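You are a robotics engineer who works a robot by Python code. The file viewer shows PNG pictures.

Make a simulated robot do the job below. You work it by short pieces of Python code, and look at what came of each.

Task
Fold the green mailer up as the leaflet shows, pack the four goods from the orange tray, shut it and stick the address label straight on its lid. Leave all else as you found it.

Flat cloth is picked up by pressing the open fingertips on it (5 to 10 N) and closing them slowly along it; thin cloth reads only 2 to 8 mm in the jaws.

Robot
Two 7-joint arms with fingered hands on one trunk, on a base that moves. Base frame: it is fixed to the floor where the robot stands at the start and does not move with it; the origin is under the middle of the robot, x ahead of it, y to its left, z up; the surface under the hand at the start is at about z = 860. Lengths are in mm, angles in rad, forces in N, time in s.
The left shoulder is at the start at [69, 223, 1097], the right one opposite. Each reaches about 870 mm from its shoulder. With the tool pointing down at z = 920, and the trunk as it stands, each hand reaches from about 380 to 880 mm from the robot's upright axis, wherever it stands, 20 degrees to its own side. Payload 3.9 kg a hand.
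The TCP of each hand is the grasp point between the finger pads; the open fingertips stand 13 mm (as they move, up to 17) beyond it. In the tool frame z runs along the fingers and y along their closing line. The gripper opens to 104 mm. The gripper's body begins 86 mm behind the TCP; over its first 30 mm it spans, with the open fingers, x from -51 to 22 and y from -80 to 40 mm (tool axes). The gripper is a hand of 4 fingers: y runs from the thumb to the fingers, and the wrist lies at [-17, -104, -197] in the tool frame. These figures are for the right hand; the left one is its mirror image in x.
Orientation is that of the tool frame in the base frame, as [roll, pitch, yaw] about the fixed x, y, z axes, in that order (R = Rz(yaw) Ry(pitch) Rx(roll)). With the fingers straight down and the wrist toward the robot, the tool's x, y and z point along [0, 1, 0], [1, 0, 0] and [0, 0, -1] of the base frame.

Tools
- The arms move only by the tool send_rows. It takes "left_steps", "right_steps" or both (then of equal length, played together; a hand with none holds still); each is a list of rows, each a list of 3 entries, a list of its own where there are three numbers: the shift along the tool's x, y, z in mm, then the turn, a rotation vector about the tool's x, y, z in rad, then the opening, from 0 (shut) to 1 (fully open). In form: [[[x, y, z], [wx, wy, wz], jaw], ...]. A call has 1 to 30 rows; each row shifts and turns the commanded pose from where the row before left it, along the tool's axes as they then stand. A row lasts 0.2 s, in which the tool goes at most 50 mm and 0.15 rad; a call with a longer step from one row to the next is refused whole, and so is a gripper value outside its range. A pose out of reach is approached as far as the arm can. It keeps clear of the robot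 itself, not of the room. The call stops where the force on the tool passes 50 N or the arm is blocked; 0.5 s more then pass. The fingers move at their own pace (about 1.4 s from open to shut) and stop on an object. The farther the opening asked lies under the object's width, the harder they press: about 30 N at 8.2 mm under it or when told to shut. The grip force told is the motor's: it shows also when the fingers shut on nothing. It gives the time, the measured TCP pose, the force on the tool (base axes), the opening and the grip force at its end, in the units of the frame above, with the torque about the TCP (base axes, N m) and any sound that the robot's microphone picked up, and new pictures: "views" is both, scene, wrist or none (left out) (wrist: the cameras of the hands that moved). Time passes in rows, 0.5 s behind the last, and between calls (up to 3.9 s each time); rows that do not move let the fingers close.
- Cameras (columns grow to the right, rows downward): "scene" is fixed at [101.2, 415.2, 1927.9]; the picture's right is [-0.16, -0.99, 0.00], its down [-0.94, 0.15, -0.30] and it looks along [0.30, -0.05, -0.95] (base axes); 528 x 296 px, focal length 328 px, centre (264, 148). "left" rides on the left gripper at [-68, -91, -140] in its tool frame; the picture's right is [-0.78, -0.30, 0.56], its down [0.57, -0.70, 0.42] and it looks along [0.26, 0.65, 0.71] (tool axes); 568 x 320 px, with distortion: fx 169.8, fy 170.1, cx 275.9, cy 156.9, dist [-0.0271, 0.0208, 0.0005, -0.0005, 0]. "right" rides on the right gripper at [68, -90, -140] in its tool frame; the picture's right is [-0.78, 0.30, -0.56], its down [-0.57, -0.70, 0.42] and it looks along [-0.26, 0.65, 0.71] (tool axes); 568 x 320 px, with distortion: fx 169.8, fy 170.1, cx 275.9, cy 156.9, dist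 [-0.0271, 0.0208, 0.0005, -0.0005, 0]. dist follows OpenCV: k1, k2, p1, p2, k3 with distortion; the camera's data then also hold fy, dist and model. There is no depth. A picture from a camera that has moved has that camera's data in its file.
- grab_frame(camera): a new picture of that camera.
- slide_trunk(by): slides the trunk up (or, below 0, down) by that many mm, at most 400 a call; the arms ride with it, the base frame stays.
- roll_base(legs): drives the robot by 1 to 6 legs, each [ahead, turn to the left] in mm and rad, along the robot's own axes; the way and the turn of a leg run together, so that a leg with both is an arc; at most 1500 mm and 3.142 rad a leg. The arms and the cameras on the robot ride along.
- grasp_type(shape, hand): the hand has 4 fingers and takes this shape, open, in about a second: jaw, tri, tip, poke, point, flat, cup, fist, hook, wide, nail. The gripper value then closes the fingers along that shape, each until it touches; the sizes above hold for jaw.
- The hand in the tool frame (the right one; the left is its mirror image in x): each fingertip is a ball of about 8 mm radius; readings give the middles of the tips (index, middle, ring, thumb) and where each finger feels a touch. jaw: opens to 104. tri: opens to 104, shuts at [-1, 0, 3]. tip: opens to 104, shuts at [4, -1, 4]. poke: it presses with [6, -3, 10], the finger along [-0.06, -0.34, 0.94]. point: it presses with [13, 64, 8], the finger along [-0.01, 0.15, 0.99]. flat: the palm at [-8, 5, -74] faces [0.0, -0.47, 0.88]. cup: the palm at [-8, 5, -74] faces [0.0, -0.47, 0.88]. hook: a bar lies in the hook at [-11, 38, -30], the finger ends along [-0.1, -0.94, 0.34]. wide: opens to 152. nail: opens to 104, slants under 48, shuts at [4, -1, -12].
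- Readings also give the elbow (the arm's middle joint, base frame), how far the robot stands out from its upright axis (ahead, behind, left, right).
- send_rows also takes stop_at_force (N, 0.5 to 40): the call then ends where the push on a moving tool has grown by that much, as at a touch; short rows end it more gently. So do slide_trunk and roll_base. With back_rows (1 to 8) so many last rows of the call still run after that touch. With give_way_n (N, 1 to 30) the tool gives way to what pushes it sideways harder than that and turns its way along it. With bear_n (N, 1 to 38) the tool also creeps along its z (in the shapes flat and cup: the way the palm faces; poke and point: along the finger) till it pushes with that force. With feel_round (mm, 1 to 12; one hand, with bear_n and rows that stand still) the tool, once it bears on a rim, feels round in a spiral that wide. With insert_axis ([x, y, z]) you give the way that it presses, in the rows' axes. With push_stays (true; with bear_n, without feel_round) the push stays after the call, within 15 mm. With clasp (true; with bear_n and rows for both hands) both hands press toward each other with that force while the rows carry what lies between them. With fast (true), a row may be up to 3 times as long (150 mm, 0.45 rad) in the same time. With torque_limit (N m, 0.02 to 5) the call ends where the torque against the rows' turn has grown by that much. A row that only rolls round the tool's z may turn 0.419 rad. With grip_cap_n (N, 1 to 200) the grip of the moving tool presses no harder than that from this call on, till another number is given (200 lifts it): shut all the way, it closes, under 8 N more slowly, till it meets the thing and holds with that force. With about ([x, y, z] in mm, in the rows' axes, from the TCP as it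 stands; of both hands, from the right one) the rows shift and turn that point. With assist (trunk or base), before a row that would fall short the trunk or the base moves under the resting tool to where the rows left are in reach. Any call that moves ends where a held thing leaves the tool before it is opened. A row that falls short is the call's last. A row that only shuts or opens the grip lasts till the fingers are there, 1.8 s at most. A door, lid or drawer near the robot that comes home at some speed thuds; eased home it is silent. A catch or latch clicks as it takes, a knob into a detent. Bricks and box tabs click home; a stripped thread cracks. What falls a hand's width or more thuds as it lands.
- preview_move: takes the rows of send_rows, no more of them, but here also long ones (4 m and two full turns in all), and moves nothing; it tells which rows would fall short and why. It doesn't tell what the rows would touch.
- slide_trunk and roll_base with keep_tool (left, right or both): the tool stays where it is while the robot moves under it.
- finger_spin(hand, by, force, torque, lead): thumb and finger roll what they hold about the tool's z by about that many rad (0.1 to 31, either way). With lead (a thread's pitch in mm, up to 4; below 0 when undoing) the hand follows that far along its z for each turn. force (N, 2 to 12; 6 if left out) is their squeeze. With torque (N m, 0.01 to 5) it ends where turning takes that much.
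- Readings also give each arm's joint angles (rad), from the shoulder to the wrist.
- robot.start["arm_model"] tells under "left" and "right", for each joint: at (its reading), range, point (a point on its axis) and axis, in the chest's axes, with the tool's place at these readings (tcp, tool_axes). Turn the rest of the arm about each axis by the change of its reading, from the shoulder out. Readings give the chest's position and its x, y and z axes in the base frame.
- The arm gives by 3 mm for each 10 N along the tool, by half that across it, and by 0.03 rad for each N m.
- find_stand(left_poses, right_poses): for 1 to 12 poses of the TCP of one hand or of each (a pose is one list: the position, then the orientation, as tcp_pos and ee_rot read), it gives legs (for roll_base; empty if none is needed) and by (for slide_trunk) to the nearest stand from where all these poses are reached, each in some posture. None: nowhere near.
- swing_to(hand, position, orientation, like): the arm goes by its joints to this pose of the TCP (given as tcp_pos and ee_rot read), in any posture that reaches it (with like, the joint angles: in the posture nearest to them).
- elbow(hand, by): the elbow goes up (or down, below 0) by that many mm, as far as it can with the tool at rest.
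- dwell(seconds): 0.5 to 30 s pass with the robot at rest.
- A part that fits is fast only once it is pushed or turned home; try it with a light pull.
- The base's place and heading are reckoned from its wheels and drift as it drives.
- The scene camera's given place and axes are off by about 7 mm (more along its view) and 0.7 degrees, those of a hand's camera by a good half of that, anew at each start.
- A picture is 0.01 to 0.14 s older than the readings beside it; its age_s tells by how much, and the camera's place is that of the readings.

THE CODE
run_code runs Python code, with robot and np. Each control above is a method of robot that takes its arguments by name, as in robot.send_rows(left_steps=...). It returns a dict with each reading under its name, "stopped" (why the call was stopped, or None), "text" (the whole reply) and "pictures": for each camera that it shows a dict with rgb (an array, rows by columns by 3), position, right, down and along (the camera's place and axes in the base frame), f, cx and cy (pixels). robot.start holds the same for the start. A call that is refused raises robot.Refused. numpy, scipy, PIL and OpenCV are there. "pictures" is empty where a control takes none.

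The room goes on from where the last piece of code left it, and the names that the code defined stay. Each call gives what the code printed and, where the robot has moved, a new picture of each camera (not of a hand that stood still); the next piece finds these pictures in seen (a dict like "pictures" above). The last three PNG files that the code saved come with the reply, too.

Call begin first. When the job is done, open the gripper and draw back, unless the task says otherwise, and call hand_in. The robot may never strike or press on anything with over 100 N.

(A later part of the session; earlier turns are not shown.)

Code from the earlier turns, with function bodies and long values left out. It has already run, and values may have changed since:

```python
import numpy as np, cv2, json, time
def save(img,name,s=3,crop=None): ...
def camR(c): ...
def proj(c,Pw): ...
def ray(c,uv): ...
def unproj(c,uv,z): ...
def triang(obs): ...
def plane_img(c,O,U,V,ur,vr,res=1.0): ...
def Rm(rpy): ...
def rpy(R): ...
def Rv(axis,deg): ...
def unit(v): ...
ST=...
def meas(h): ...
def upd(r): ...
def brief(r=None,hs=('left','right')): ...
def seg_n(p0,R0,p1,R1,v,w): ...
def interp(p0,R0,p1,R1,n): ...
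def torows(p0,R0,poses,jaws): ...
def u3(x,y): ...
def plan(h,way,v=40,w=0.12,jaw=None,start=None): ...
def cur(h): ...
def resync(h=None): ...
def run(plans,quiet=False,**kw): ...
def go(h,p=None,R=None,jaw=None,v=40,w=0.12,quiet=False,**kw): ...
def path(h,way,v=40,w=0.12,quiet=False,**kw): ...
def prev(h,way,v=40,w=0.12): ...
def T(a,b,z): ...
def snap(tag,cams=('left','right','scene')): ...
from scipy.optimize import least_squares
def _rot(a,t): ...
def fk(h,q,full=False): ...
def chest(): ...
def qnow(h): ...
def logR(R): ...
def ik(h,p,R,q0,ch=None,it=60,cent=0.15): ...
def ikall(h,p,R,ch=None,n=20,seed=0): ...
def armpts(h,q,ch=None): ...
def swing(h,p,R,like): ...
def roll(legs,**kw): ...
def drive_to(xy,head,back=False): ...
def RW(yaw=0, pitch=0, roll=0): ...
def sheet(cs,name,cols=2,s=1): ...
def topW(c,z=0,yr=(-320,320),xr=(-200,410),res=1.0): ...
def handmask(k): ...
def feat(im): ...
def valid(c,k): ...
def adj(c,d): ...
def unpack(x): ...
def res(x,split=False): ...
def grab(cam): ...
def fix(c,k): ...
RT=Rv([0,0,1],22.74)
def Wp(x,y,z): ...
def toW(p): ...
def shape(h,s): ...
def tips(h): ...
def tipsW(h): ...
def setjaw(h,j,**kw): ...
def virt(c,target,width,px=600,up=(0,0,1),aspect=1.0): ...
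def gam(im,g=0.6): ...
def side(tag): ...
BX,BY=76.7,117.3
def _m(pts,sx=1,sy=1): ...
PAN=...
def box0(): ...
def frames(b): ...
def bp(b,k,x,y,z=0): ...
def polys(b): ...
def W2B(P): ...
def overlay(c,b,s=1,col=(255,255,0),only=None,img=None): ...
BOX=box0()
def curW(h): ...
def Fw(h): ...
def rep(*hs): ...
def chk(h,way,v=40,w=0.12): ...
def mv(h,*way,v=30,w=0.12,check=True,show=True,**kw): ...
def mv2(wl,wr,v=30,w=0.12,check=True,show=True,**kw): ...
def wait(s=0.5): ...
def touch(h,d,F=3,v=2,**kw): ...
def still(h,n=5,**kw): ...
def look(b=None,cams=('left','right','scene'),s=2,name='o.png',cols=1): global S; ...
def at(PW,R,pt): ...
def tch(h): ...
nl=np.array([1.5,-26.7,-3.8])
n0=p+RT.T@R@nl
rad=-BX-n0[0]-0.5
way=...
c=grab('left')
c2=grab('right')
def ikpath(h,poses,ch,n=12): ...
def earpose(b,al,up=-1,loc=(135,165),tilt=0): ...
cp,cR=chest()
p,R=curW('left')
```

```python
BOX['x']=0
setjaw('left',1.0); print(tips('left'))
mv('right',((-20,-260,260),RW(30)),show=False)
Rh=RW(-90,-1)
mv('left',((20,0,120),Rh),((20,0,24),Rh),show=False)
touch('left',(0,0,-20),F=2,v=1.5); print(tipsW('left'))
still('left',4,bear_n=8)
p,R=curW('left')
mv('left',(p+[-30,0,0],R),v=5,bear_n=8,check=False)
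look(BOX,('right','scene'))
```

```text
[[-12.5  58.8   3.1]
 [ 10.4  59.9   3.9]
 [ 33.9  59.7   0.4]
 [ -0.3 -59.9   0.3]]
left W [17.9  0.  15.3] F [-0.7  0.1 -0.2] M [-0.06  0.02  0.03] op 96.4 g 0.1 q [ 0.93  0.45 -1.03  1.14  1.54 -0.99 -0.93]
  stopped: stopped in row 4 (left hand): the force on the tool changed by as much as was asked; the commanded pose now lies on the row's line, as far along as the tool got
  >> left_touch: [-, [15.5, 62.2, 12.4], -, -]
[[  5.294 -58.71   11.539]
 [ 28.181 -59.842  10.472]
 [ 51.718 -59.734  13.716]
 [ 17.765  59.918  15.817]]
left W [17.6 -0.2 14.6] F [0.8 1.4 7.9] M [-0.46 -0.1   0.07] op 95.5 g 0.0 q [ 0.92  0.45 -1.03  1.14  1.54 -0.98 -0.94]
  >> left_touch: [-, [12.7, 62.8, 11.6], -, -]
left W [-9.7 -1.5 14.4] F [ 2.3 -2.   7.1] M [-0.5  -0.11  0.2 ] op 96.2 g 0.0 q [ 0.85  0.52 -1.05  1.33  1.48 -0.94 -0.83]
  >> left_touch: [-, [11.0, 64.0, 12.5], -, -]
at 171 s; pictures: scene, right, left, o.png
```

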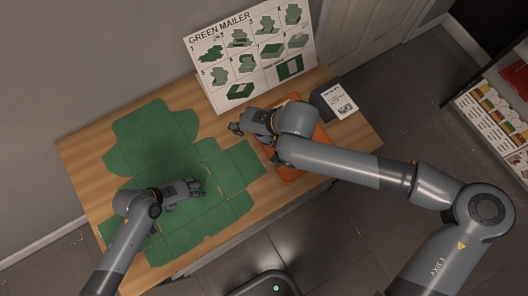

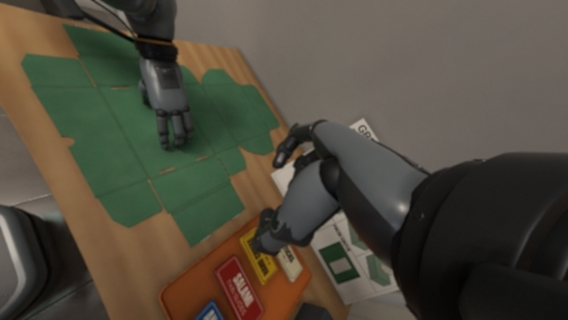

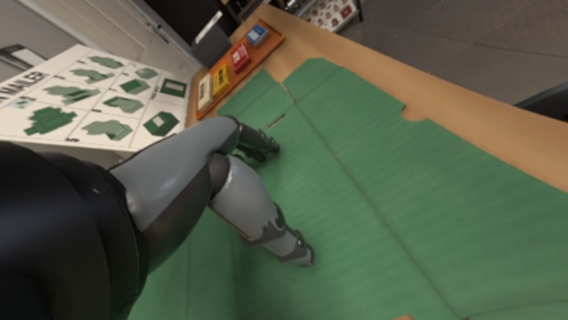

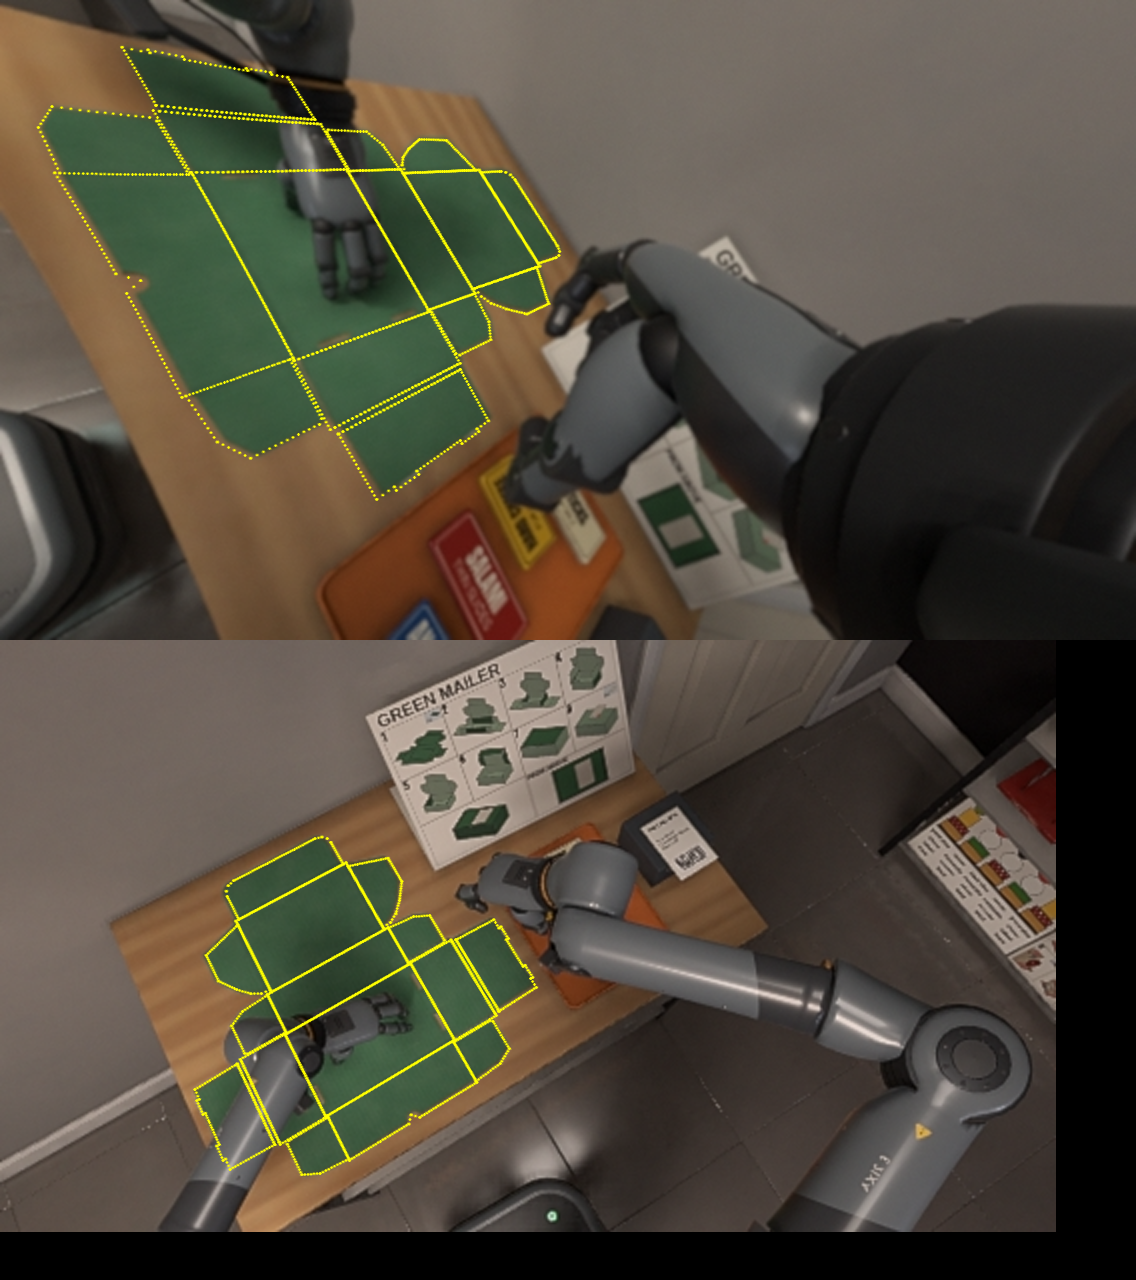

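```python
p,R=curW('left'); mv('left',(p+[0,0,60],R),v=15,show=False)
shape('left','flat'); print(tips('left'))
mid=tips('left')[1].copy()
Rh=RW(-90,6)
mv('left',at((10,0,70),Rh,mid),at((10,0,20),Rh,mid),v=20)
touch('left',(0,0,-20),F=2,v=1.5); print(tipsW('left'))
still('left',4,bear_n=8); print(tipsW('left'))
p,R=curW('left')
mv('left',(p+[-30,0,0],R),v=5,bear_n=8,check=False); print(tipsW('left'))
look(BOX,('right','scene'))
```

```text
[[-17.1  92.  -18.5]
 [ 10.9 102.2 -14.8]
 [ 37.4  93.6 -18.8]
 [-48.   52.2 -45.2]]
left W [ -1.  103.3  -9.8] F [-0.2 -0.  -0.8] M [ 0.01  0.02 -0.02] op 0.0 g 0.1 q [ 0.73  0.65 -0.9   1.26  1.67 -1.01 -1.18]
left W [ -1.7 102.8 -20. ] F [0.2 0.2 0.8] M [-0.12 -0.02 -0.01] op 0.0 g 0.1 q [ 0.72  0.63 -0.9   1.23  1.68 -1.01 -1.2 ]
  stopped: stopped in row 10 (left hand): the force on the tool changed by as much as was asked; the commanded pose now lies on the row's line, as far along as the tool got
  >> left_touch: [-, [11.2, 106.4, -13.4], -, -]
[[-17.125  10.822  10.261]
 [  8.481  -1.075   9.051]
 [ 36.576   8.297  11.407]
 [-43.184  51.598  32.187]]
left W [  0.1 104.3 -25.1] F [-0.6 -0.5  4.6] M [-0.38 -0.07 -0.02] op 0.0 g 0.0 q [ 0.72  0.62 -0.88  1.2   1.69 -1.01 -1.24]
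  >> left_touch: [-, [11.7, 107.2, -15.5], [38.9, 96.1, -17.2], -]
[[-17.218  11.73    8.197]
 [ 10.57   -0.75    6.023]
 [ 38.072  10.299   7.911]
 [-41.75   53.973  27.647]]
left W [-29.3 104.7 -24.6] F [ 2.7 -1.4  8. ] M [-0.76 -0.02  0.31] op 0.0 g 0.0 q [ 0.63  0.7  -0.88  1.37  1.66 -0.96 -1.17]
  >> left_touch: [-, [10.8, 106.2, -15.5], -, -]
[[-45.701  12.41    9.909]
 [-17.754   0.238   8.046]
 [  9.603  11.644   9.913]
 [-70.837  54.621  28.643]]
at 183 s; pictures: scene, left, o.png
```

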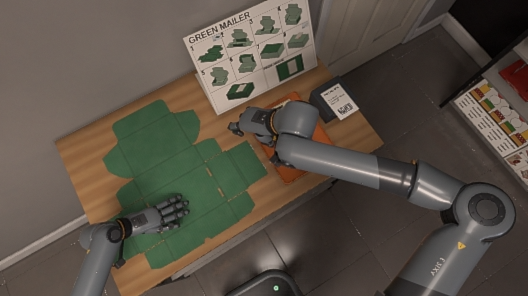

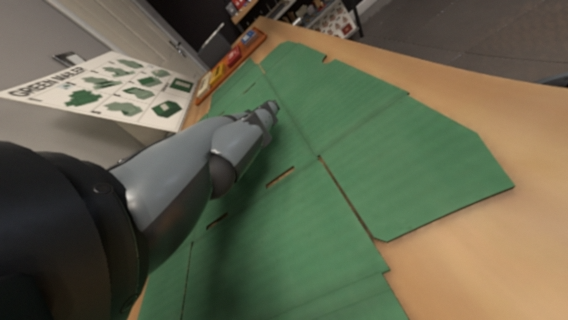

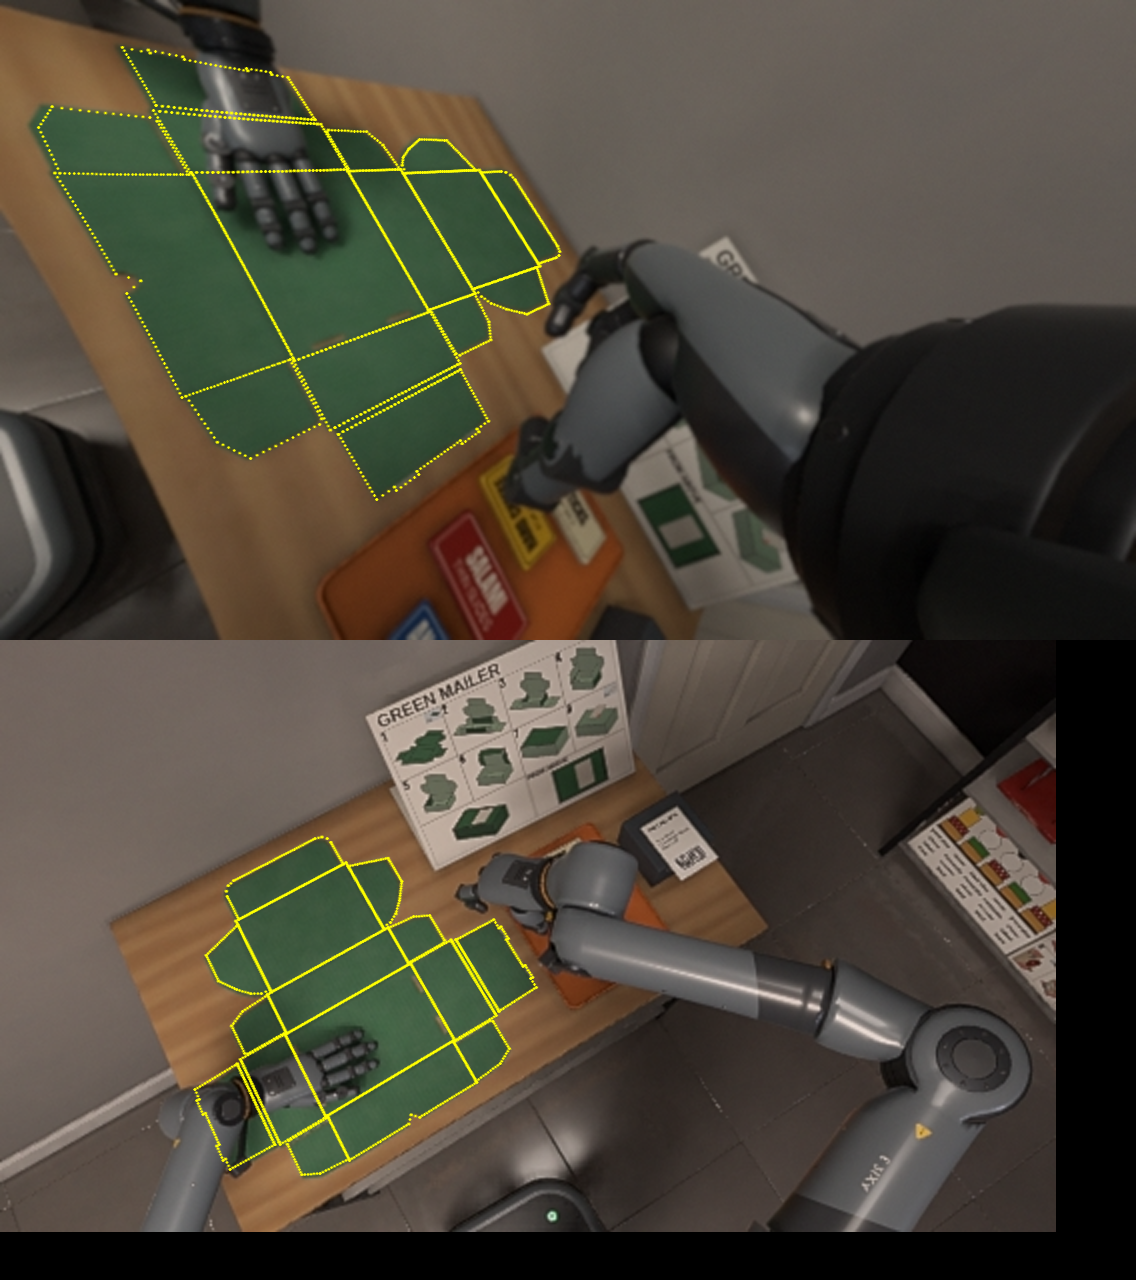

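```python
h7 = r'''
from scipy.ndimage import map_coordinates
def robot_caps():
    caps=[]
    for h in ('left','right'):
        p,R=meas(h); sx=1 if h=='right' else -1; tp=tips(h); T_=lambda v:p+R@np.array([sx*v[0],v[1],v[2]])
        A=armpts(h,qnow(h))
        caps+=[(A[2],A[3],65),(A[3],A[4],58),(A[4],A[5],48),(A[5],A[6],58),(A[6],T_((-17,-60,-140)),46),(T_((68,-90,-140)),T_((80,-105,-160)),28),(T_((68,-90,-150)),T_((-17,-70,-150)),14)]
        for i,xx in enumerate((10,-11,-33)):
            mcp=T_((xx,33,-78)); caps.append((T_((xx*.8-3,-50,-120)),mcp,22)); t=p+R@tp[i]
            L=np.linalg.norm(t-mcp); d=unit(t-mcp); out=np.cross(R[:,0],d); out=out*np.sign(out@(R@[0,1,0.3]))
            k=(mcp+t)/2+out*np.sqrt(max(0,46**2-(L/2)**2))
            caps+=[(mcp,k,14),(k,t,14)]
        cm=T_((8,-27,-93)); t=p+R@tp[3]; L=np.linalg.norm(t-cm); d=unit(t-cm); out=np.cross(R[:,0],d); out=out*np.sign(out@(R@[0,-1,0.3]))
        k=cm+(t-cm)*.58+out*np.sqrt(max(0,52**2-(L/2)**2))
        caps+=[(cm,k,19),(k,t,14)]
    return caps
def seg_seg(a0,A1,b0,b1):
    u=A1-a0; v=b1-b0; w=a0-b0
    a=(u*u).sum(-1); b=u@v; c=v@v; d=u@w; e=v@w
    s=np.clip((b*e-c*d)/np.maximum(a*c-b*b,1e-9),0,1); t=np.clip((b*s+e)/c,0,1); s=np.clip((b*t-d)/a,0,1)
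    return np.linalg.norm(a0+u*s[:,None]-(b0+t[:,None]*v),axis=1)
def inpoly(P,poly):
    poly=np.asarray(poly); x,y=P[:,0:1],P[:,1:2]; a=poly; b=np.roll(poly,-1,0)
    with np.errstate(all='ignore'):
        cr=((a[:,1]>y)!=(b[:,1]>y))&(x<(b[:,0]-a[:,0])*(y-a[:,1])/(b[:,1]-a[:,1])+a[:,0])
    return cr.sum(1)%2==1
def cast(Fr,o,D,skip=None):
    best=np.full(len(D),1e9); who=np.full(len(D),-1)
    for i,(k,(R,t)) in enumerate(Fr.items()):
        ol=(o-t)@R; dl=D@R
        with np.errstate(all='ignore'): s=-ol[2]/dl[:,2]
        Q=ol[:2]+dl[:,:2]*s[:,None]; m=(s>0)&(s<best)&inpoly(Q,PAN[k][3])
        if skip is not None: m&=skip!=k
        best[m]=s[m]; who[m]=i
    return best,who
EP=[]
for k,(par,hp,o,poly) in PAN.items():
    poly=np.array(poly,float); cen=poly.mean(0)
    for a,e in zip(poly,np.roll(poly,-1,0)):
        L=np.linalg.norm(e-a)
        if L<6: continue
        n=max(1,int(L/6)); d=(e-a)/L; nn=np.array([d[1],-d[0]])
        if inpoly(((a+e)/2+nn*0.5)[None],poly)[0]: nn=-nn
        for f in (np.arange(n)+.5)/n: EP.append((k,a+(e-a)*f,d,nn))
EK=np.array([e[0] for e in EP]); EX=np.array([np.r_[e[1],0] for e in EP]); ED=np.array([np.r_[e[2],0] for e in EP]); EN=np.array([np.r_[e[3],0] for e in EP])
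def xf(Fr,X,K,vec=False):
    out=np.zeros_like(X)
    for k,(R,t) in Fr.items():
        m=K==k; out[m]=X[m]@R.T+(0 if vec else t)
    return out
def snapv(cams=('left','right','scene')):
    caps=robot_caps(); out=[]
    for k in cams:
        c=grab(k); c['caps']=caps; out.append(c)
    return out
def matches(b,c,rng):
    Fr=frames(b); X=xf(Fr,EX,EK); Dd=xf(Fr,ED,EK,True); Nn=xf(Fr,EN,EK,True); o=toW(c['position'])
    uv=proj(c,W2B(X)); tv=proj(c,W2B(X+Dd))-uv; nv=proj(c,W2B(X+Nn))-uv
    n=np.c_[tv[:,1],-tv[:,0]]; n/=np.linalg.norm(n,axis=1)[:,None]+1e-9; sg=(n*nv).sum(1); n*=np.sign(sg)[:,None]
    H,Wd=c['rgb'].shape[:2]
    ok=np.isfinite(uv).all(1)&np.isfinite(n).all(1)&(uv[:,0]>4)&(uv[:,0]<Wd-5)&(uv[:,1]>4)&(uv[:,1]<H-5)
    Dv=X-o; L=np.linalg.norm(Dv,axis=1); Dv/=L[:,None]
    ok&=(Dv@(RT.T@c['along']))>0.4
    s,_=cast(Fr,o,Dv,EK); ok&=s>L-4
    for a0,a1,r in c['caps']:
        if seg_seg(toW(a0),toW(a1)[None],o,o+[0,0,1e-3])[0]<r+8: continue
        ok&=seg_seg(o,X,toW(a0),toW(a1))>r
    idx=np.where(ok)[0]
    if not len(idx): return idx,None,None,None
    uv=uv[idx]; n=n[idx]
    _,wo=cast(Fr,o,ray(c,uv+n*2.0)@RT); _,wi=cast(Fr,o,ray(c,uv-n*2.0)@RT)
    NZ=np.array([R[:,2] for R,t in Fr.values()])
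    sil=(wo<0); inner=(~sil)&(wi>=0)&(np.abs((NZ[wo]*NZ[wi]).sum(1))<0.85)
    if 'feat' not in c:
        f=c['rgb'].astype(np.float32)+6; c['feat']=(cv2.GaussianBlur((f[...,1]-f[...,0])/(f[...,1]+f[...,0]),(0,0),0.7),cv2.GaussianBlur(np.log(f[...,1]),(0,0),0.8))
    ss=np.arange(-rng-1,rng+1.01,0.5); t=np.c_[-n[:,1],n[:,0]]
    pr=[]
    for f in c['feat']:
        a=0
        for dt in (-1.5,0,1.5):
            Q=uv[:,None]+n[:,None]*ss[None,:,None]+t[:,None]*dt
            a=a+map_coordinates(f,[Q[...,1],Q[...,0]],order=1,mode='nearest')/3
        pr.append(a)
    g=-(pr[0][:,4:]-pr[0][:,:-4]); l=np.abs(pr[1][:,4:]-pr[1][:,:-4]); gm=np.minimum(pr[0][:,4:],pr[0][:,:-4]); s2=ss[2:-2]
    E=np.where(sil[:,None],g*(pr[0][:,:-4]>0.03)/0.05,l*(gm>0.06)/0.07)
    Ew=E*np.exp(-0.5*(s2/(rng*1.2))**2); j=Ew.argmax(1); r=np.arange(len(j)); jj=np.clip(j,1,len(s2)-2)
    e0,e1,e2=E[r,jj-1],E[r,jj],E[r,jj+1]
    off=s2[jj]+0.5*np.clip(0.5*(e0-e2)/np.minimum(e0-2*e1+e2,-1e-6),-1,1)
    good=(sil|inner)&(j==jj)&(e1>1)
    return idx[good],(uv+n*off[:,None])[good],n[good],np.where(sil,1,0.6)[good]
def fit(b,views,keys,rngs=(10,6,4,2.5),sig=None,verbose=True):
    b=dict(b); sg=np.array([(sig or {}).get(k,25.) for k in keys]); x00=np.array([b[k] for k in keys],float)
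    for rg in rngs:
        M=[(c,)+matches(b,c,rg*(0.6 if c['name']=='scene' else 1)+0.5) for c in views]; M=[m for m in M if len(m[1])]
        def res(x):
            bb=dict(b); bb.update(zip(keys,x)); X=W2B(xf(frames(bb),EX,EK))
            return np.concatenate([np.nan_to_num(((proj(c,X[i])-u)*n).sum(1))*w*(0.7 if c['name']=='scene' else 1) for c,i,u,n,w in M]+[(x-x00)/sg])
        s=least_squares(res,[b[k] for k in keys],loss='cauchy',f_scale=max(0.7,rg/4),diff_step=None,max_nfev=25)
        b.update(zip(keys,[float(v) for v in s.x]))
    sd=np.sqrt(np.diag(np.linalg.pinv(s.jac.T@s.jac)))*2
    if verbose: print('fit',' '.join('%s=%.1f(%.1f)'%(k,b[k],e) for k,e in zip(keys,sd)),'n',[len(m[1]) for m in M],'med %.2f'%np.median(np.abs(s.fun)))
    return b
def show(b,views,name='o.png',s=2,cols=1): sheet([overlay(c,b,s) for c in views],name,cols)
'''
open('/workdir/h7.py','w').write(h7); exec(h7)
p,R=curW('left'); mv('left',(p+[0,0,80],R),v=15,show=False)
shape('left','nail'); setjaw('left',0.45)
mv2([((40,240,150),RW(-15,-6))],[((40,-240,150),RW(15,-6))]); wait()
V=snapv(); t0=time.time(); BOX=fit(BOX,V,['x','y','yaw','z']); print(time.time()-t0); show(BOX,V)
```

```text
left W [ 41.  236.9 149.1] F [0.2 0.1 0.1] M [0.02 0.01 0.01] op 45.4 g 0.1 q [ 0.64  1.07 -0.78  1.84  0.88 -1.11  0.61]
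right W [  39.4 -241.   152.6] F [0.4 0.3 0.3] M [ 0.   -0.02  0.  ] op 47.2 g 0.1 q [ 1.03  1.22 -1.27  1.78  1.12 -0.83  0.65]
fit x=-4.9(0.3) y=2.7(0.4) yaw=0.6(0.1) z=0.2(0.5) n [214, 236, 301] med 0.28
1.4775238037109375
at 190 s; pictures: scene, right, left, o.png
```

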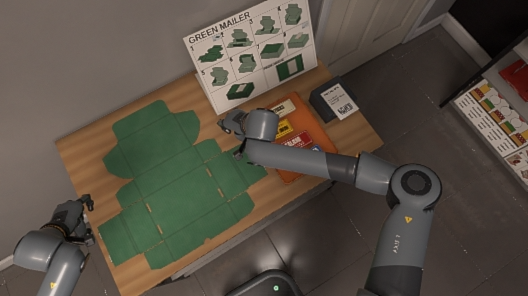

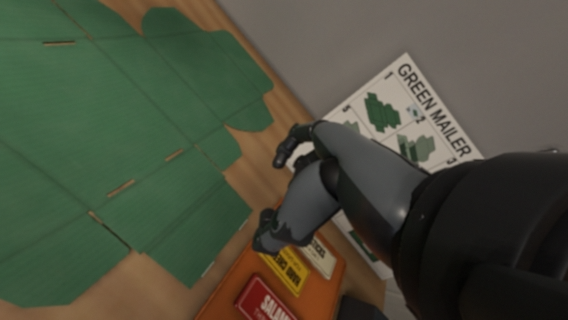

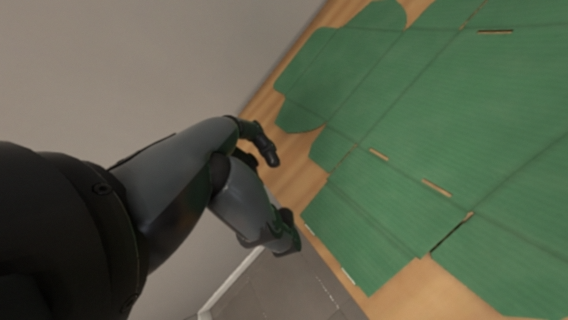

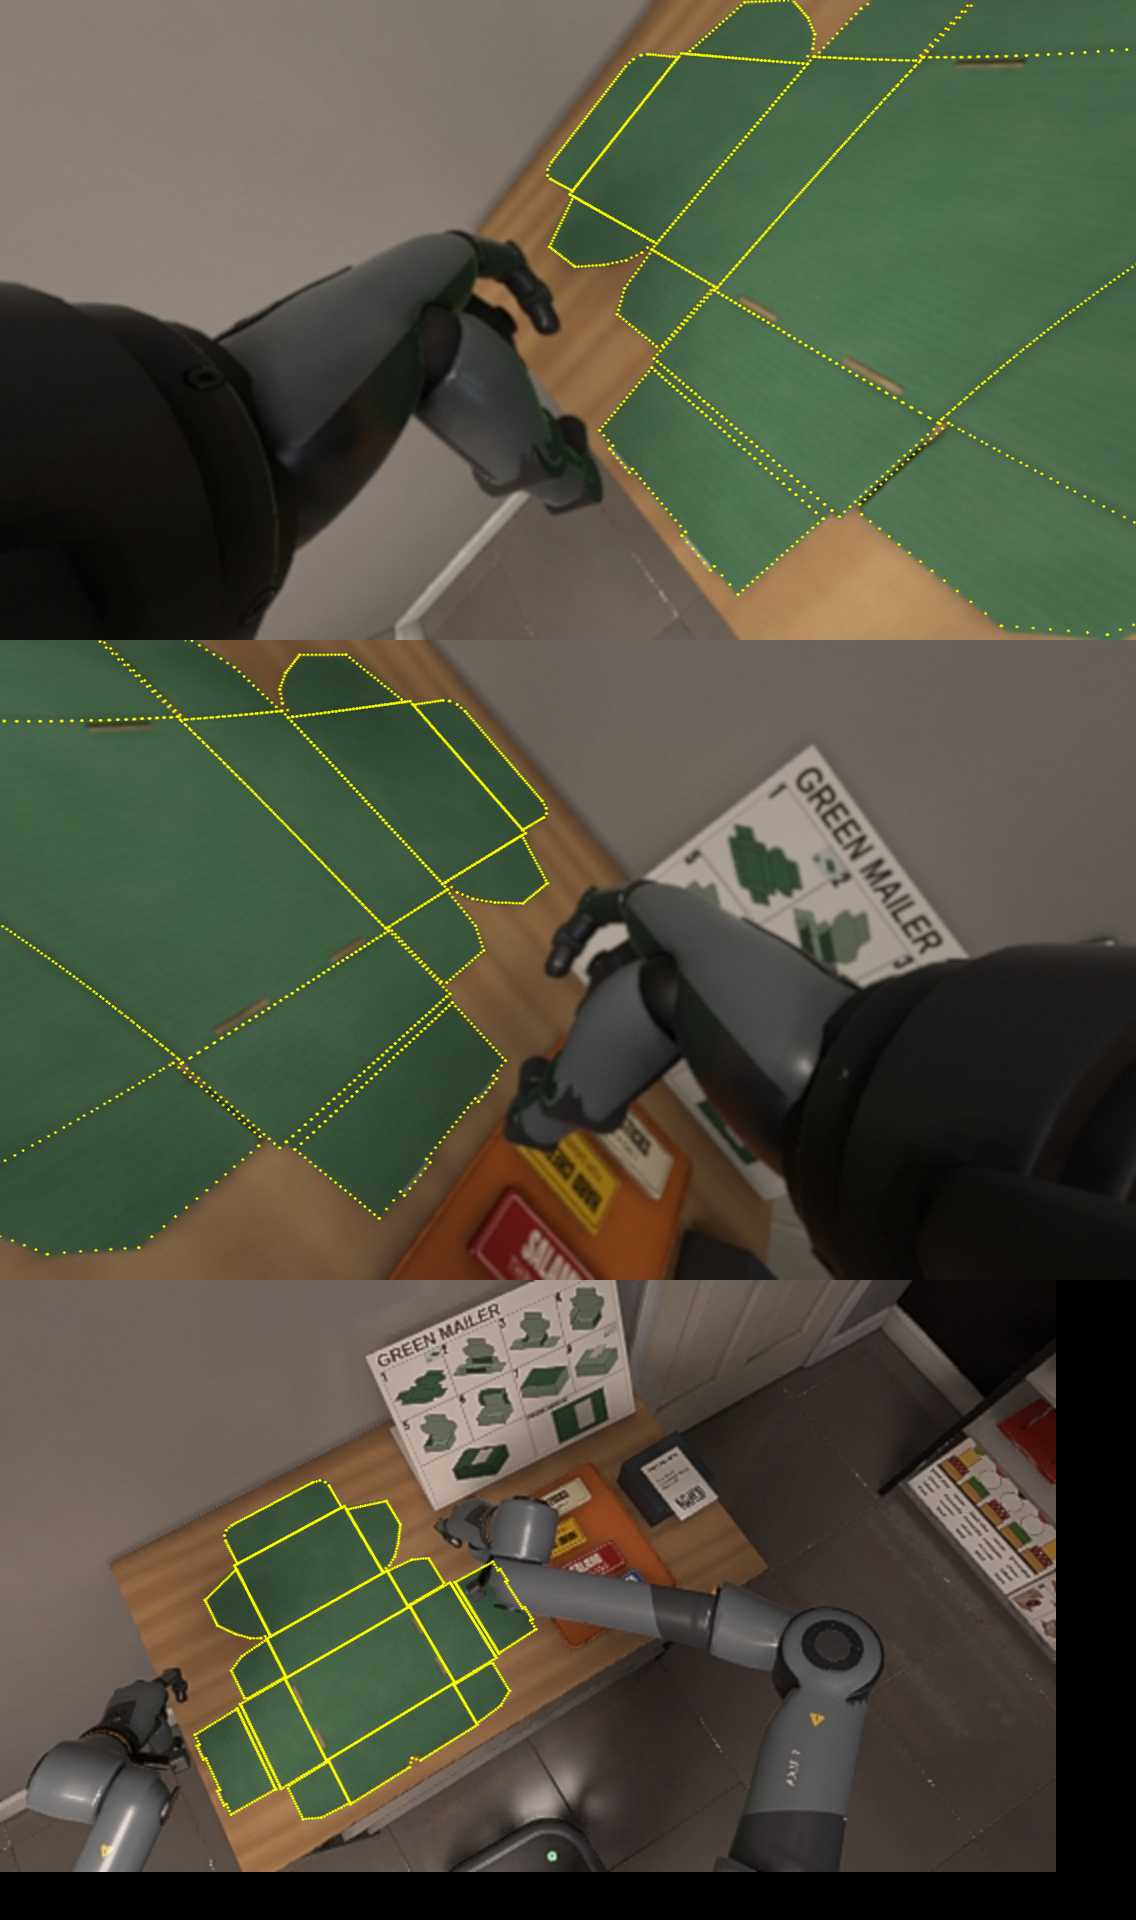

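```python
BOX['z']=0.7
NI={'left':np.array([-12,25.5,-3.5]),'right':np.array([12,25.5,-3.5])}
Rl,Rr=RW(0,-6),RW(0,-6)
mv2([at((85,235,40),Rl,NI['left']),at((85,235,8),Rl,NI['left'])],[at((85,-232,40),Rr,NI['right']),at((85,-232,8),Rr,NI['right'])],v=20,show=False)
for h in ('left','right'):
    touch(h,(0,0,-14),F=2,v=1); 
    still(h,3,bear_n=2); p,R=meas(h); print(toW(p+R@NI[h]))
pl,_=curW('left'); pr,_=curW('right')
mv2([(pl+[-40,0,0],Rl)],[(pr+[-40,0,0],Rr)],v=5,bear_n=2)
V=snapv(); BOX['x']=-25; BOX=fit(BOX,V,['x','y','yaw'],rngs=(16,10,6,3)); show(BOX,V,s=1,cols=2)
```

```text
left W [ 60.5 247.9  -0.6] F [-0.7  0.1  1.4] M [-0.   -0.01 -0.01] op 45.8 g 0.1 q [ 0.56  0.81 -0.92  1.46  0.55 -0.94  0.87]
  stopped: stopped in row 10 (left hand): the force on the tool changed by as much as was asked; the commanded pose now lies on the row's line, as far along as the tool got
  >> left_touch: [[-12.9, 26.7, -3.9], -, -, -]
left W [ 60.9 248.   -0.8] F [-0.   0.7  1.8] M [-0.02 -0.07  0.01] op 46.0 g 0.1 q [ 0.56  0.8  -0.92  1.46  0.54 -0.94  0.87]
  >> left_touch: [[-14.0, 25.8, -3.8], -, -, -]
[ 86.525 235.663  -0.535]
right W [  58.8 -243.5   -1.8] F [0.7 0.1 0.7] M [-0.03 -0.01  0.01] op 46.0 g 0.0 q [ 0.87  0.9  -1.36  1.4   0.74 -0.71  1.03]
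  stopped: stopped in row 12 (right hand): the force on the tool changed by as much as was asked; the commanded pose now lies on the row's line, as far along as the tool got
  >> left_touch: [[-14.6, 25.8, -3.5], -, -, -]
  >> right_touch: [[13.2, 26.9, -4.1], -, -, -]
right W [  58.9 -243.4   -2.2] F [0.1 0.8 1.1] M [ 0.02 -0.04  0.  ] op 46.5 g 0.1 q [ 0.87  0.9  -1.36  1.4   0.74 -0.71  1.03]
  >> left_touch: [[-13.9, 25.6, -3.1], -, -, -]
  >> right_touch: [[12.6, 26.6, -4.2], -, -, -]
[  84.704 -231.568   -1.371]
left W [ 19.5 248.3  -2.6] F [0.4 0.4 2.1] M [ 0.03 -0.01  0.01] op 46.0 g 0.0 q [ 0.44  0.88 -0.88  1.64  0.47 -0.94  0.96]
right W [  17.1 -243.1   -0.2] F [0.2 0.2 2.4] M [ 0.03 -0.08  0.  ] op 47.5 g 0.1 q [ 0.78  1.   -1.33  1.58  0.63 -0.74  1.13]
  >> left_touch: [[-12.9, 26.1, -4.6], -, -, -]
  >> right_touch: [[13.4, 26.2, -4.1], -, -, -]
fit x=-26.4(0.5) y=3.0(0.6) yaw=-0.3(0.1) n [75, 76, 271] med 0.24
at 201 s; pictures: scene, right, left, o.png
```

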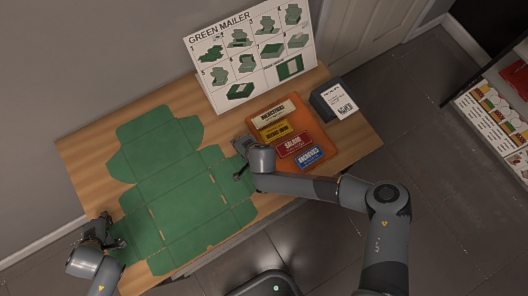

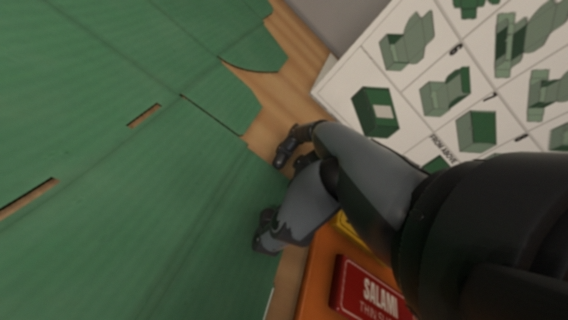

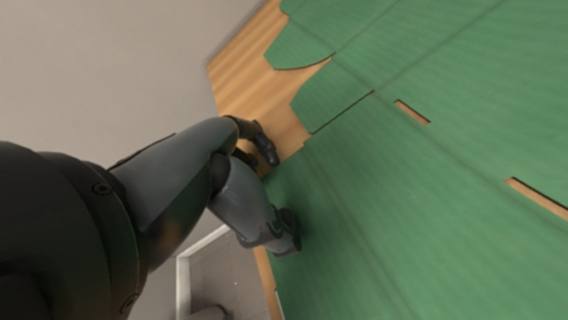

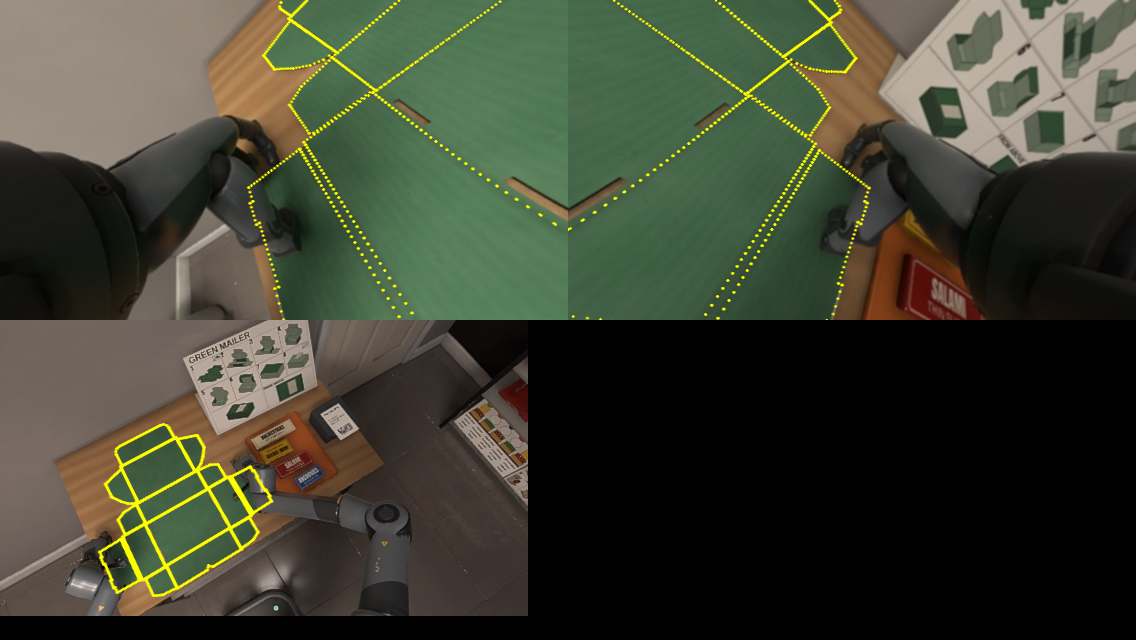

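```python
pl,_=curW('left'); pr,_=curW('right')
mv2([(pl+[-50,0,0],Rl)],[(pr+[-48,0,0],Rr)],v=6,bear_n=2,show=False)
pl,_=curW('left'); pr,_=curW('right')
mv2([(pl+[8,0,0],Rl),(pl+[8,0,30],Rl)],[(pr+[8,0,0],Rr),(pr+[8,0,30],Rr)],v=8,show=False)
mv2([((0,200,230),RW(-20))],[((0,-200,230),RW(20))],show=False); wait()
V=snapv(); BOX['x']=-75; BOX=fit(BOX,V,['x','y','yaw']); B_before=dict(BOX)
roll([[-130,0]]); wait(1)
V=snapv()
b1=fit(BOX,V[:2],['x','y','yaw','z']); b2=fit(BOX,V[2:],['x','y','yaw']); print(toW(chest()[0]))
show(b1,V,s=1,cols=2)
```

```text
fit x=-76.9(0.2) y=3.2(0.4) yaw=-0.3(0.1) n [251, 250, 290] med 0.22
None [-341.5, 387.6, 0.349] [655.0, 235.0, 546.0, 542.0]
fit x=-75.3(0.3) y=3.8(0.7) yaw=-0.5(0.1) z=0.2(0.6) n [305, 309] med 0.41
fit x=-77.0(0.9) y=3.6(1.4) yaw=-0.2(0.3) n [261] med 0.17
[-712.365   28.104  453.2  ]
at 210 s; pictures: scene, right, left, o.png
```

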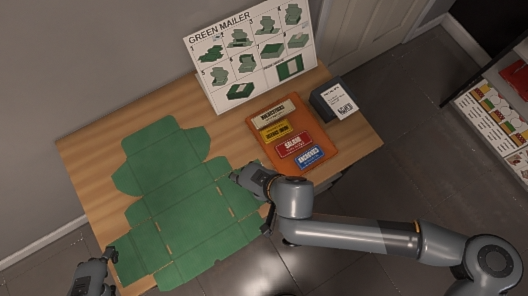

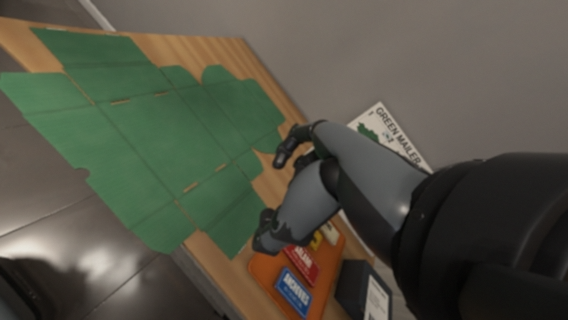

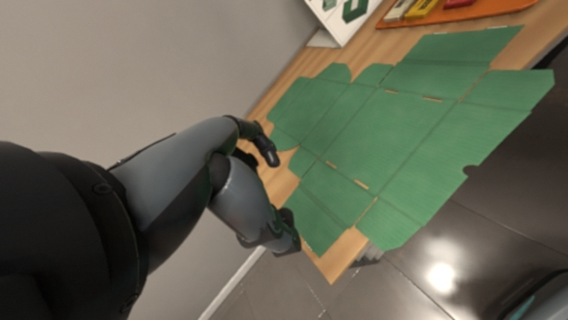

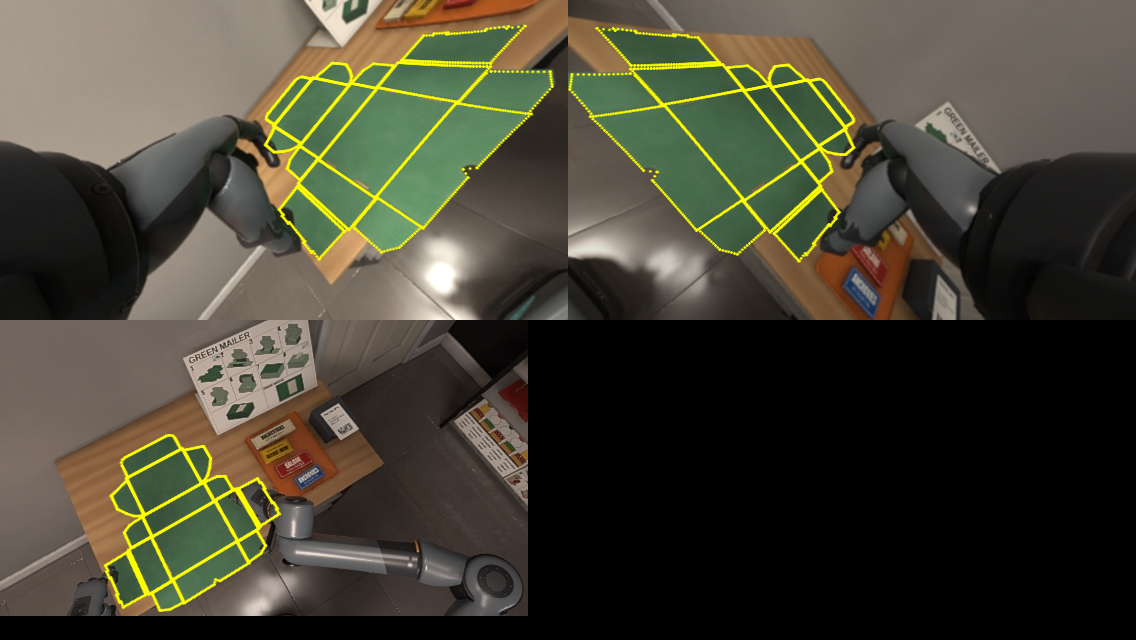

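```python
BOX=b1; BOX.update(z=0.7,x=-76.0)
def BL(x,y,z=0,b=None):
    b=b or BOX; return Rv([0,0,1],b['yaw'])@np.array([x,y,z],float)+[b['x'],b['y'],0]
shape('left','jaw'); setjaw('left',0)
Rh=RW(-90)
mv('left',(BL(-12,45,120),Rh),(BL(-12,45,22),Rh),show=False)
touch('left',(0,0,-16),F=3,v=1.5); still('left',5,bear_n=15,push_stays=True)
th=np.array([1.7,-31.6,-13.3]); print(tips('right'))
def ballF(al,r=70,y=-50,d=9.3):
    a=np.radians(al); return BL(-BX-r*np.cos(a)-d*np.sin(a),y,0.7+r*np.sin(a)-d*np.cos(a))
def hookF(al,**kw): return at(ballF(al,**kw),RW(0,np.clip(28-0.45*al,0,28)),th)
R0=RW(0,28)
mv('right',at(BL(-172,-50,60),R0,th),at(BL(-172,-50,-12),R0,th),v=20)
mv('right',at(BL(-147,-50,-12),R0,th),v=4,stop_at_force=4)
print(tipsW('right'))
c=grab('left'); c2=grab('right')
sheet([virt(c,Wp(*BL(-150,-50,10)),160,500),virt(c2,Wp(*BL(-150,-50,10)),160,500)],'o.png')
```

```text
left W [-87.3  50.2  13.6] F [-0.1  0.2  1. ] M [-0.04 -0.01 -0.01] op 0.2 g 30.1 q [ 0.91  0.46 -0.93  1.04  1.56 -1.06 -1.08]
  stopped: stopped in row 8 (left hand): the force on the tool changed by as much as was asked; the commanded pose now lies on the row's line, as far along as the tool got
left W [-87.1  48.3  13.8] F [-0.1  1.5 16. ] M [-0.05  0.16 -0.02] op 0.2 g 29.8 q [ 0.91  0.44 -0.92  1.02  1.57 -1.06 -1.09]
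[[  9.8  30.8 -12.9]
 [-10.9  -2.8 -45.1]
 [-30.4  -7.5 -53.4]
 [  0.2 -31.5 -13.8]]
right W [-216.7  -46.4   -8.3] F [-0.1  0.2  0.4] M [ 0.04  0.01 -0.01] op 45.7 g 0.1 q [ 0.41  0.68 -1.4   1.68 -0.74 -1.1   1.89]
right W [-188.5  -47.    -9.1] F [-0.1  0.   1.2] M [ 0.   -0.02  0.  ] op 45.7 g 0.0 q [ 0.46  0.66 -1.39  1.62 -0.69 -1.05  1.89]
[[-167.421  -37.204   16.791]
 [-212.255  -57.848   29.359]
 [-220.33   -77.332   34.497]
 [-222.775  -46.823  -11.804]]
at 228 s; pictures: scene, right, left, o.png
```

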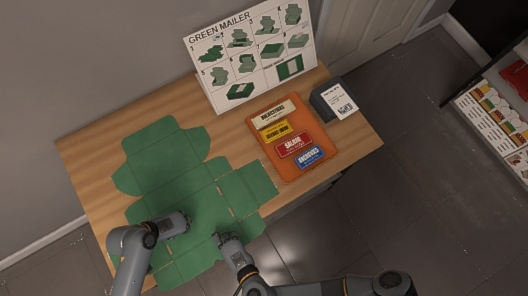

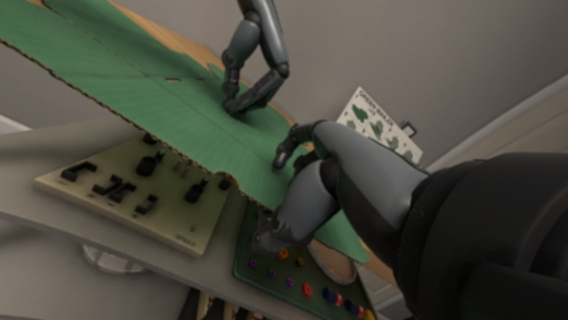

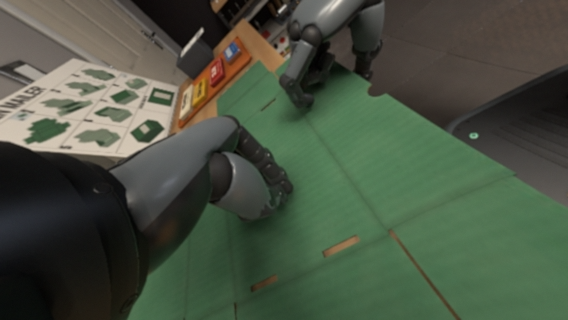

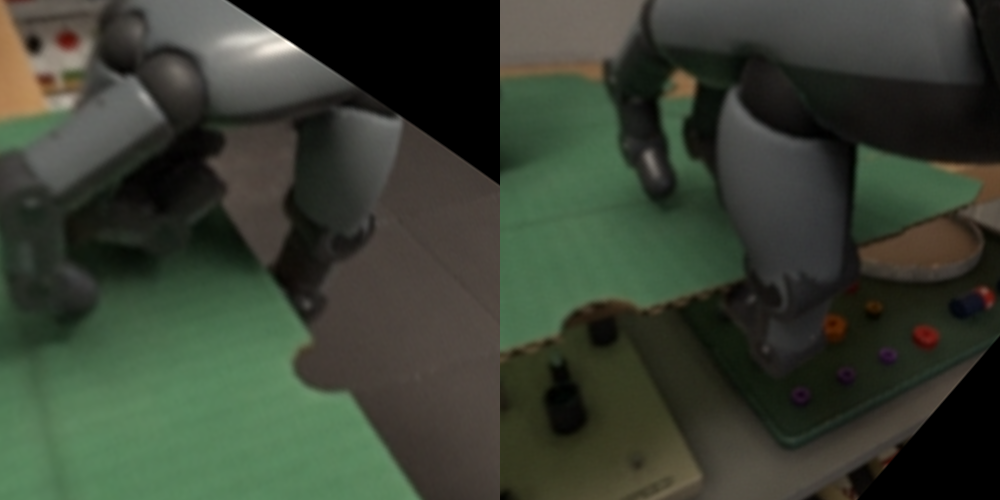

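```python
def mF(h,s=0.8):
    wait(s); return Fw(h)
print(mF('right'))
def arcF(a0,a1,step=5,**kw):
    n=max(1,int(np.ceil(abs(a1-a0)/step))); return mv('right',*[hookF(a,**kw) for a in np.linspace(a0,a1,n+1)[1:]],v=8,show=False)
def logF(al):
    F=mF('right'); a=np.radians(al); t=tipsW('right')[3]-BL(-BX,-50,0.7)
    am=np.degrees(np.arctan2(t[2],-t[0])+np.arcsin(9.3/np.hypot(t[0],t[2])))
    print('cmd %d meas %.1f Fn %.2f Fr %.2f'%(al,am,-(F[0]*np.sin(a)+F[2]*np.cos(a)),-F[0]*np.cos(a)+F[2]*np.sin(a)),'L',Fw('left').round(1),tch('right'))
prev_a=-2
for a in (3,6,10,15,20,30,40,50,45,40,35,30,25,20):
    r=arcF(prev_a,a); prev_a=a; logF(a)
    if r['stopped']: break
V=snapv(); BOX['F']=25; BOX=fit(BOX,V,['x','y','yaw','F']); show(BOX,V,s=1,cols=2)
```

```text
[ 0.122 -0.485 -0.2  ]
cmd 3 meas 1.0 Fn 0.54 Fr 0.80 L [-0.9  0.6 15.7] [None, None, None, [-0.1, -28.7, -19.7]]
cmd 6 meas 5.9 Fn 1.70 Fr 0.87 L [-1.3  1.  15.1] [None, None, None, [0.8, -28.1, -18.8]]
cmd 10 meas 9.5 Fn 0.97 Fr -0.25 L [-1.1  0.9 15.3] [None, None, None, [0.2, -27.5, -19.1]]
cmd 15 meas 13.7 Fn 2.91 Fr 0.03 L [-2.4 -0.2 15.3] [None, None, None, [-0.7, -28.8, -17.9]]
cmd 20 meas 18.6 Fn 3.75 Fr -0.51 L [-1.6  0.5 16. ] [None, None, None, [1.0, -27.9, -17.7]]
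cmd 30 meas 27.9 Fn 3.11 Fr -1.81 L [-1.   1.  16.1] [None, None, None, [-0.1, -27.4, -17.9]]
cmd 40 meas 39.3 Fn 3.52 Fr -1.25 L [-0.7 -0.4 14.8] [None, None, None, [1.0, -26.5, -18.3]]
cmd 50 meas 47.9 Fn 3.69 Fr -1.34 L [-0.3 -0.2 15.5] [None, None, None, [1.1, -26.7, -16.7]]
cmd 45 meas 44.6 Fn 2.89 Fr -0.08 L [-0.1  0.1 15.5] [None, None, None, [1.4, -26.2, -17.7]]
cmd 40 meas 39.5 Fn 1.50 Fr 0.55 L [-0.3 -0.1 14.7] [None, None, None, [0.2, -25.4, -18.4]]
cmd 35 meas 34.9 Fn 1.52 Fr 0.78 L [-0.8  0.7 14.8] [None, None, None, [0.1, -27.0, -18.3]]
cmd 30 meas 29.5 Fn 1.49 Fr 0.18 L [-1.4  0.4 15.3] [None, None, None, [-0.3, -25.5, -17.5]]
cmd 25 meas 24.1 Fn 0.15 Fr 0.55 L [ 0.  -1.  15.1] None
cmd 20 meas 19.1 Fn -0.20 Fr 0.04 L [-0.7 -0.7 14.4] None
fit x=-76.0(0.4) y=4.2(1.1) yaw=-0.3(0.2) F=28.2(0.3) n [50, 104, 267] med 0.25
at 249 s; pictures: scene, right, o.png
```

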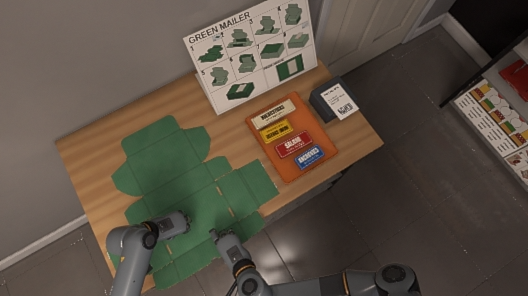

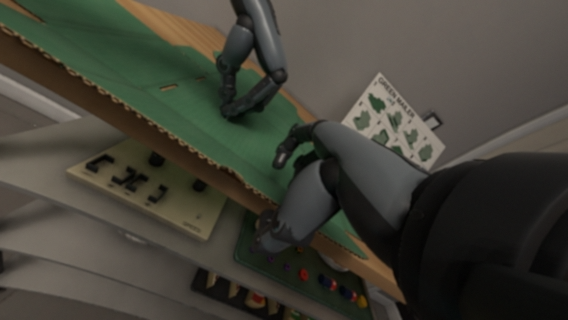

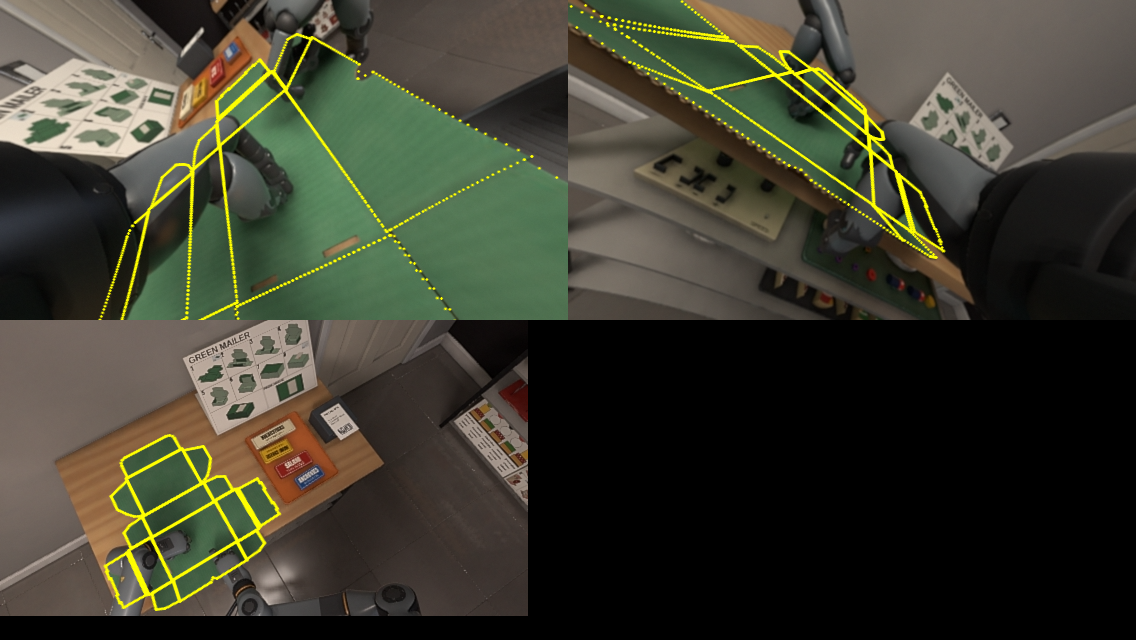

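```python
prev_a=20
for a in (60,80,95,104):
    r=arcF(prev_a,a); prev_a=a; logF(a)
    if r['stopped']: break
arcF(prev_a,65); prev_a=65; wait(1.5)
V=snapv(); BOX['F']=83; BOX=fit(BOX,V,['x','y','yaw','F']); show(BOX,V,s=1,cols=2)
wait(8); V=snapv(); BOX=fit(BOX,V,['x','y','yaw','F'])
```

```text
cmd 60 meas 57.2 Fn 3.37 Fr -0.25 L [-0.6 -0.5 14.1] [None, None, None, [-0.2, -26.4, -16.4]]
cmd 80 meas 79.9 Fn 3.02 Fr -1.60 L [ 0.2 -1.3 14.6] [None, None, None, [-0.1, -25.2, -14.1]]
cmd 95 meas 95.9 Fn 3.42 Fr -1.20 L [-0.1 -0.5 13.8] [None, None, None, [-0.3, -25.2, -11.5]]
cmd 104 meas 103.4 Fn 2.43 Fr -1.33 L [ 0.4  0.1 14.6] [None, None, None, [-2.9, -26.2, -5.3]]
fit x=-74.9(0.3) y=4.9(0.9) yaw=-0.4(0.2) F=86.1(1.8) n [116, 157, 216] med 0.28
fit x=-74.8(0.3) y=4.7(0.9) yaw=-0.4(0.2) F=86.1(1.9) n [115, 157, 227] med 0.24
at 269 s; pictures: scene, right, o.png
```

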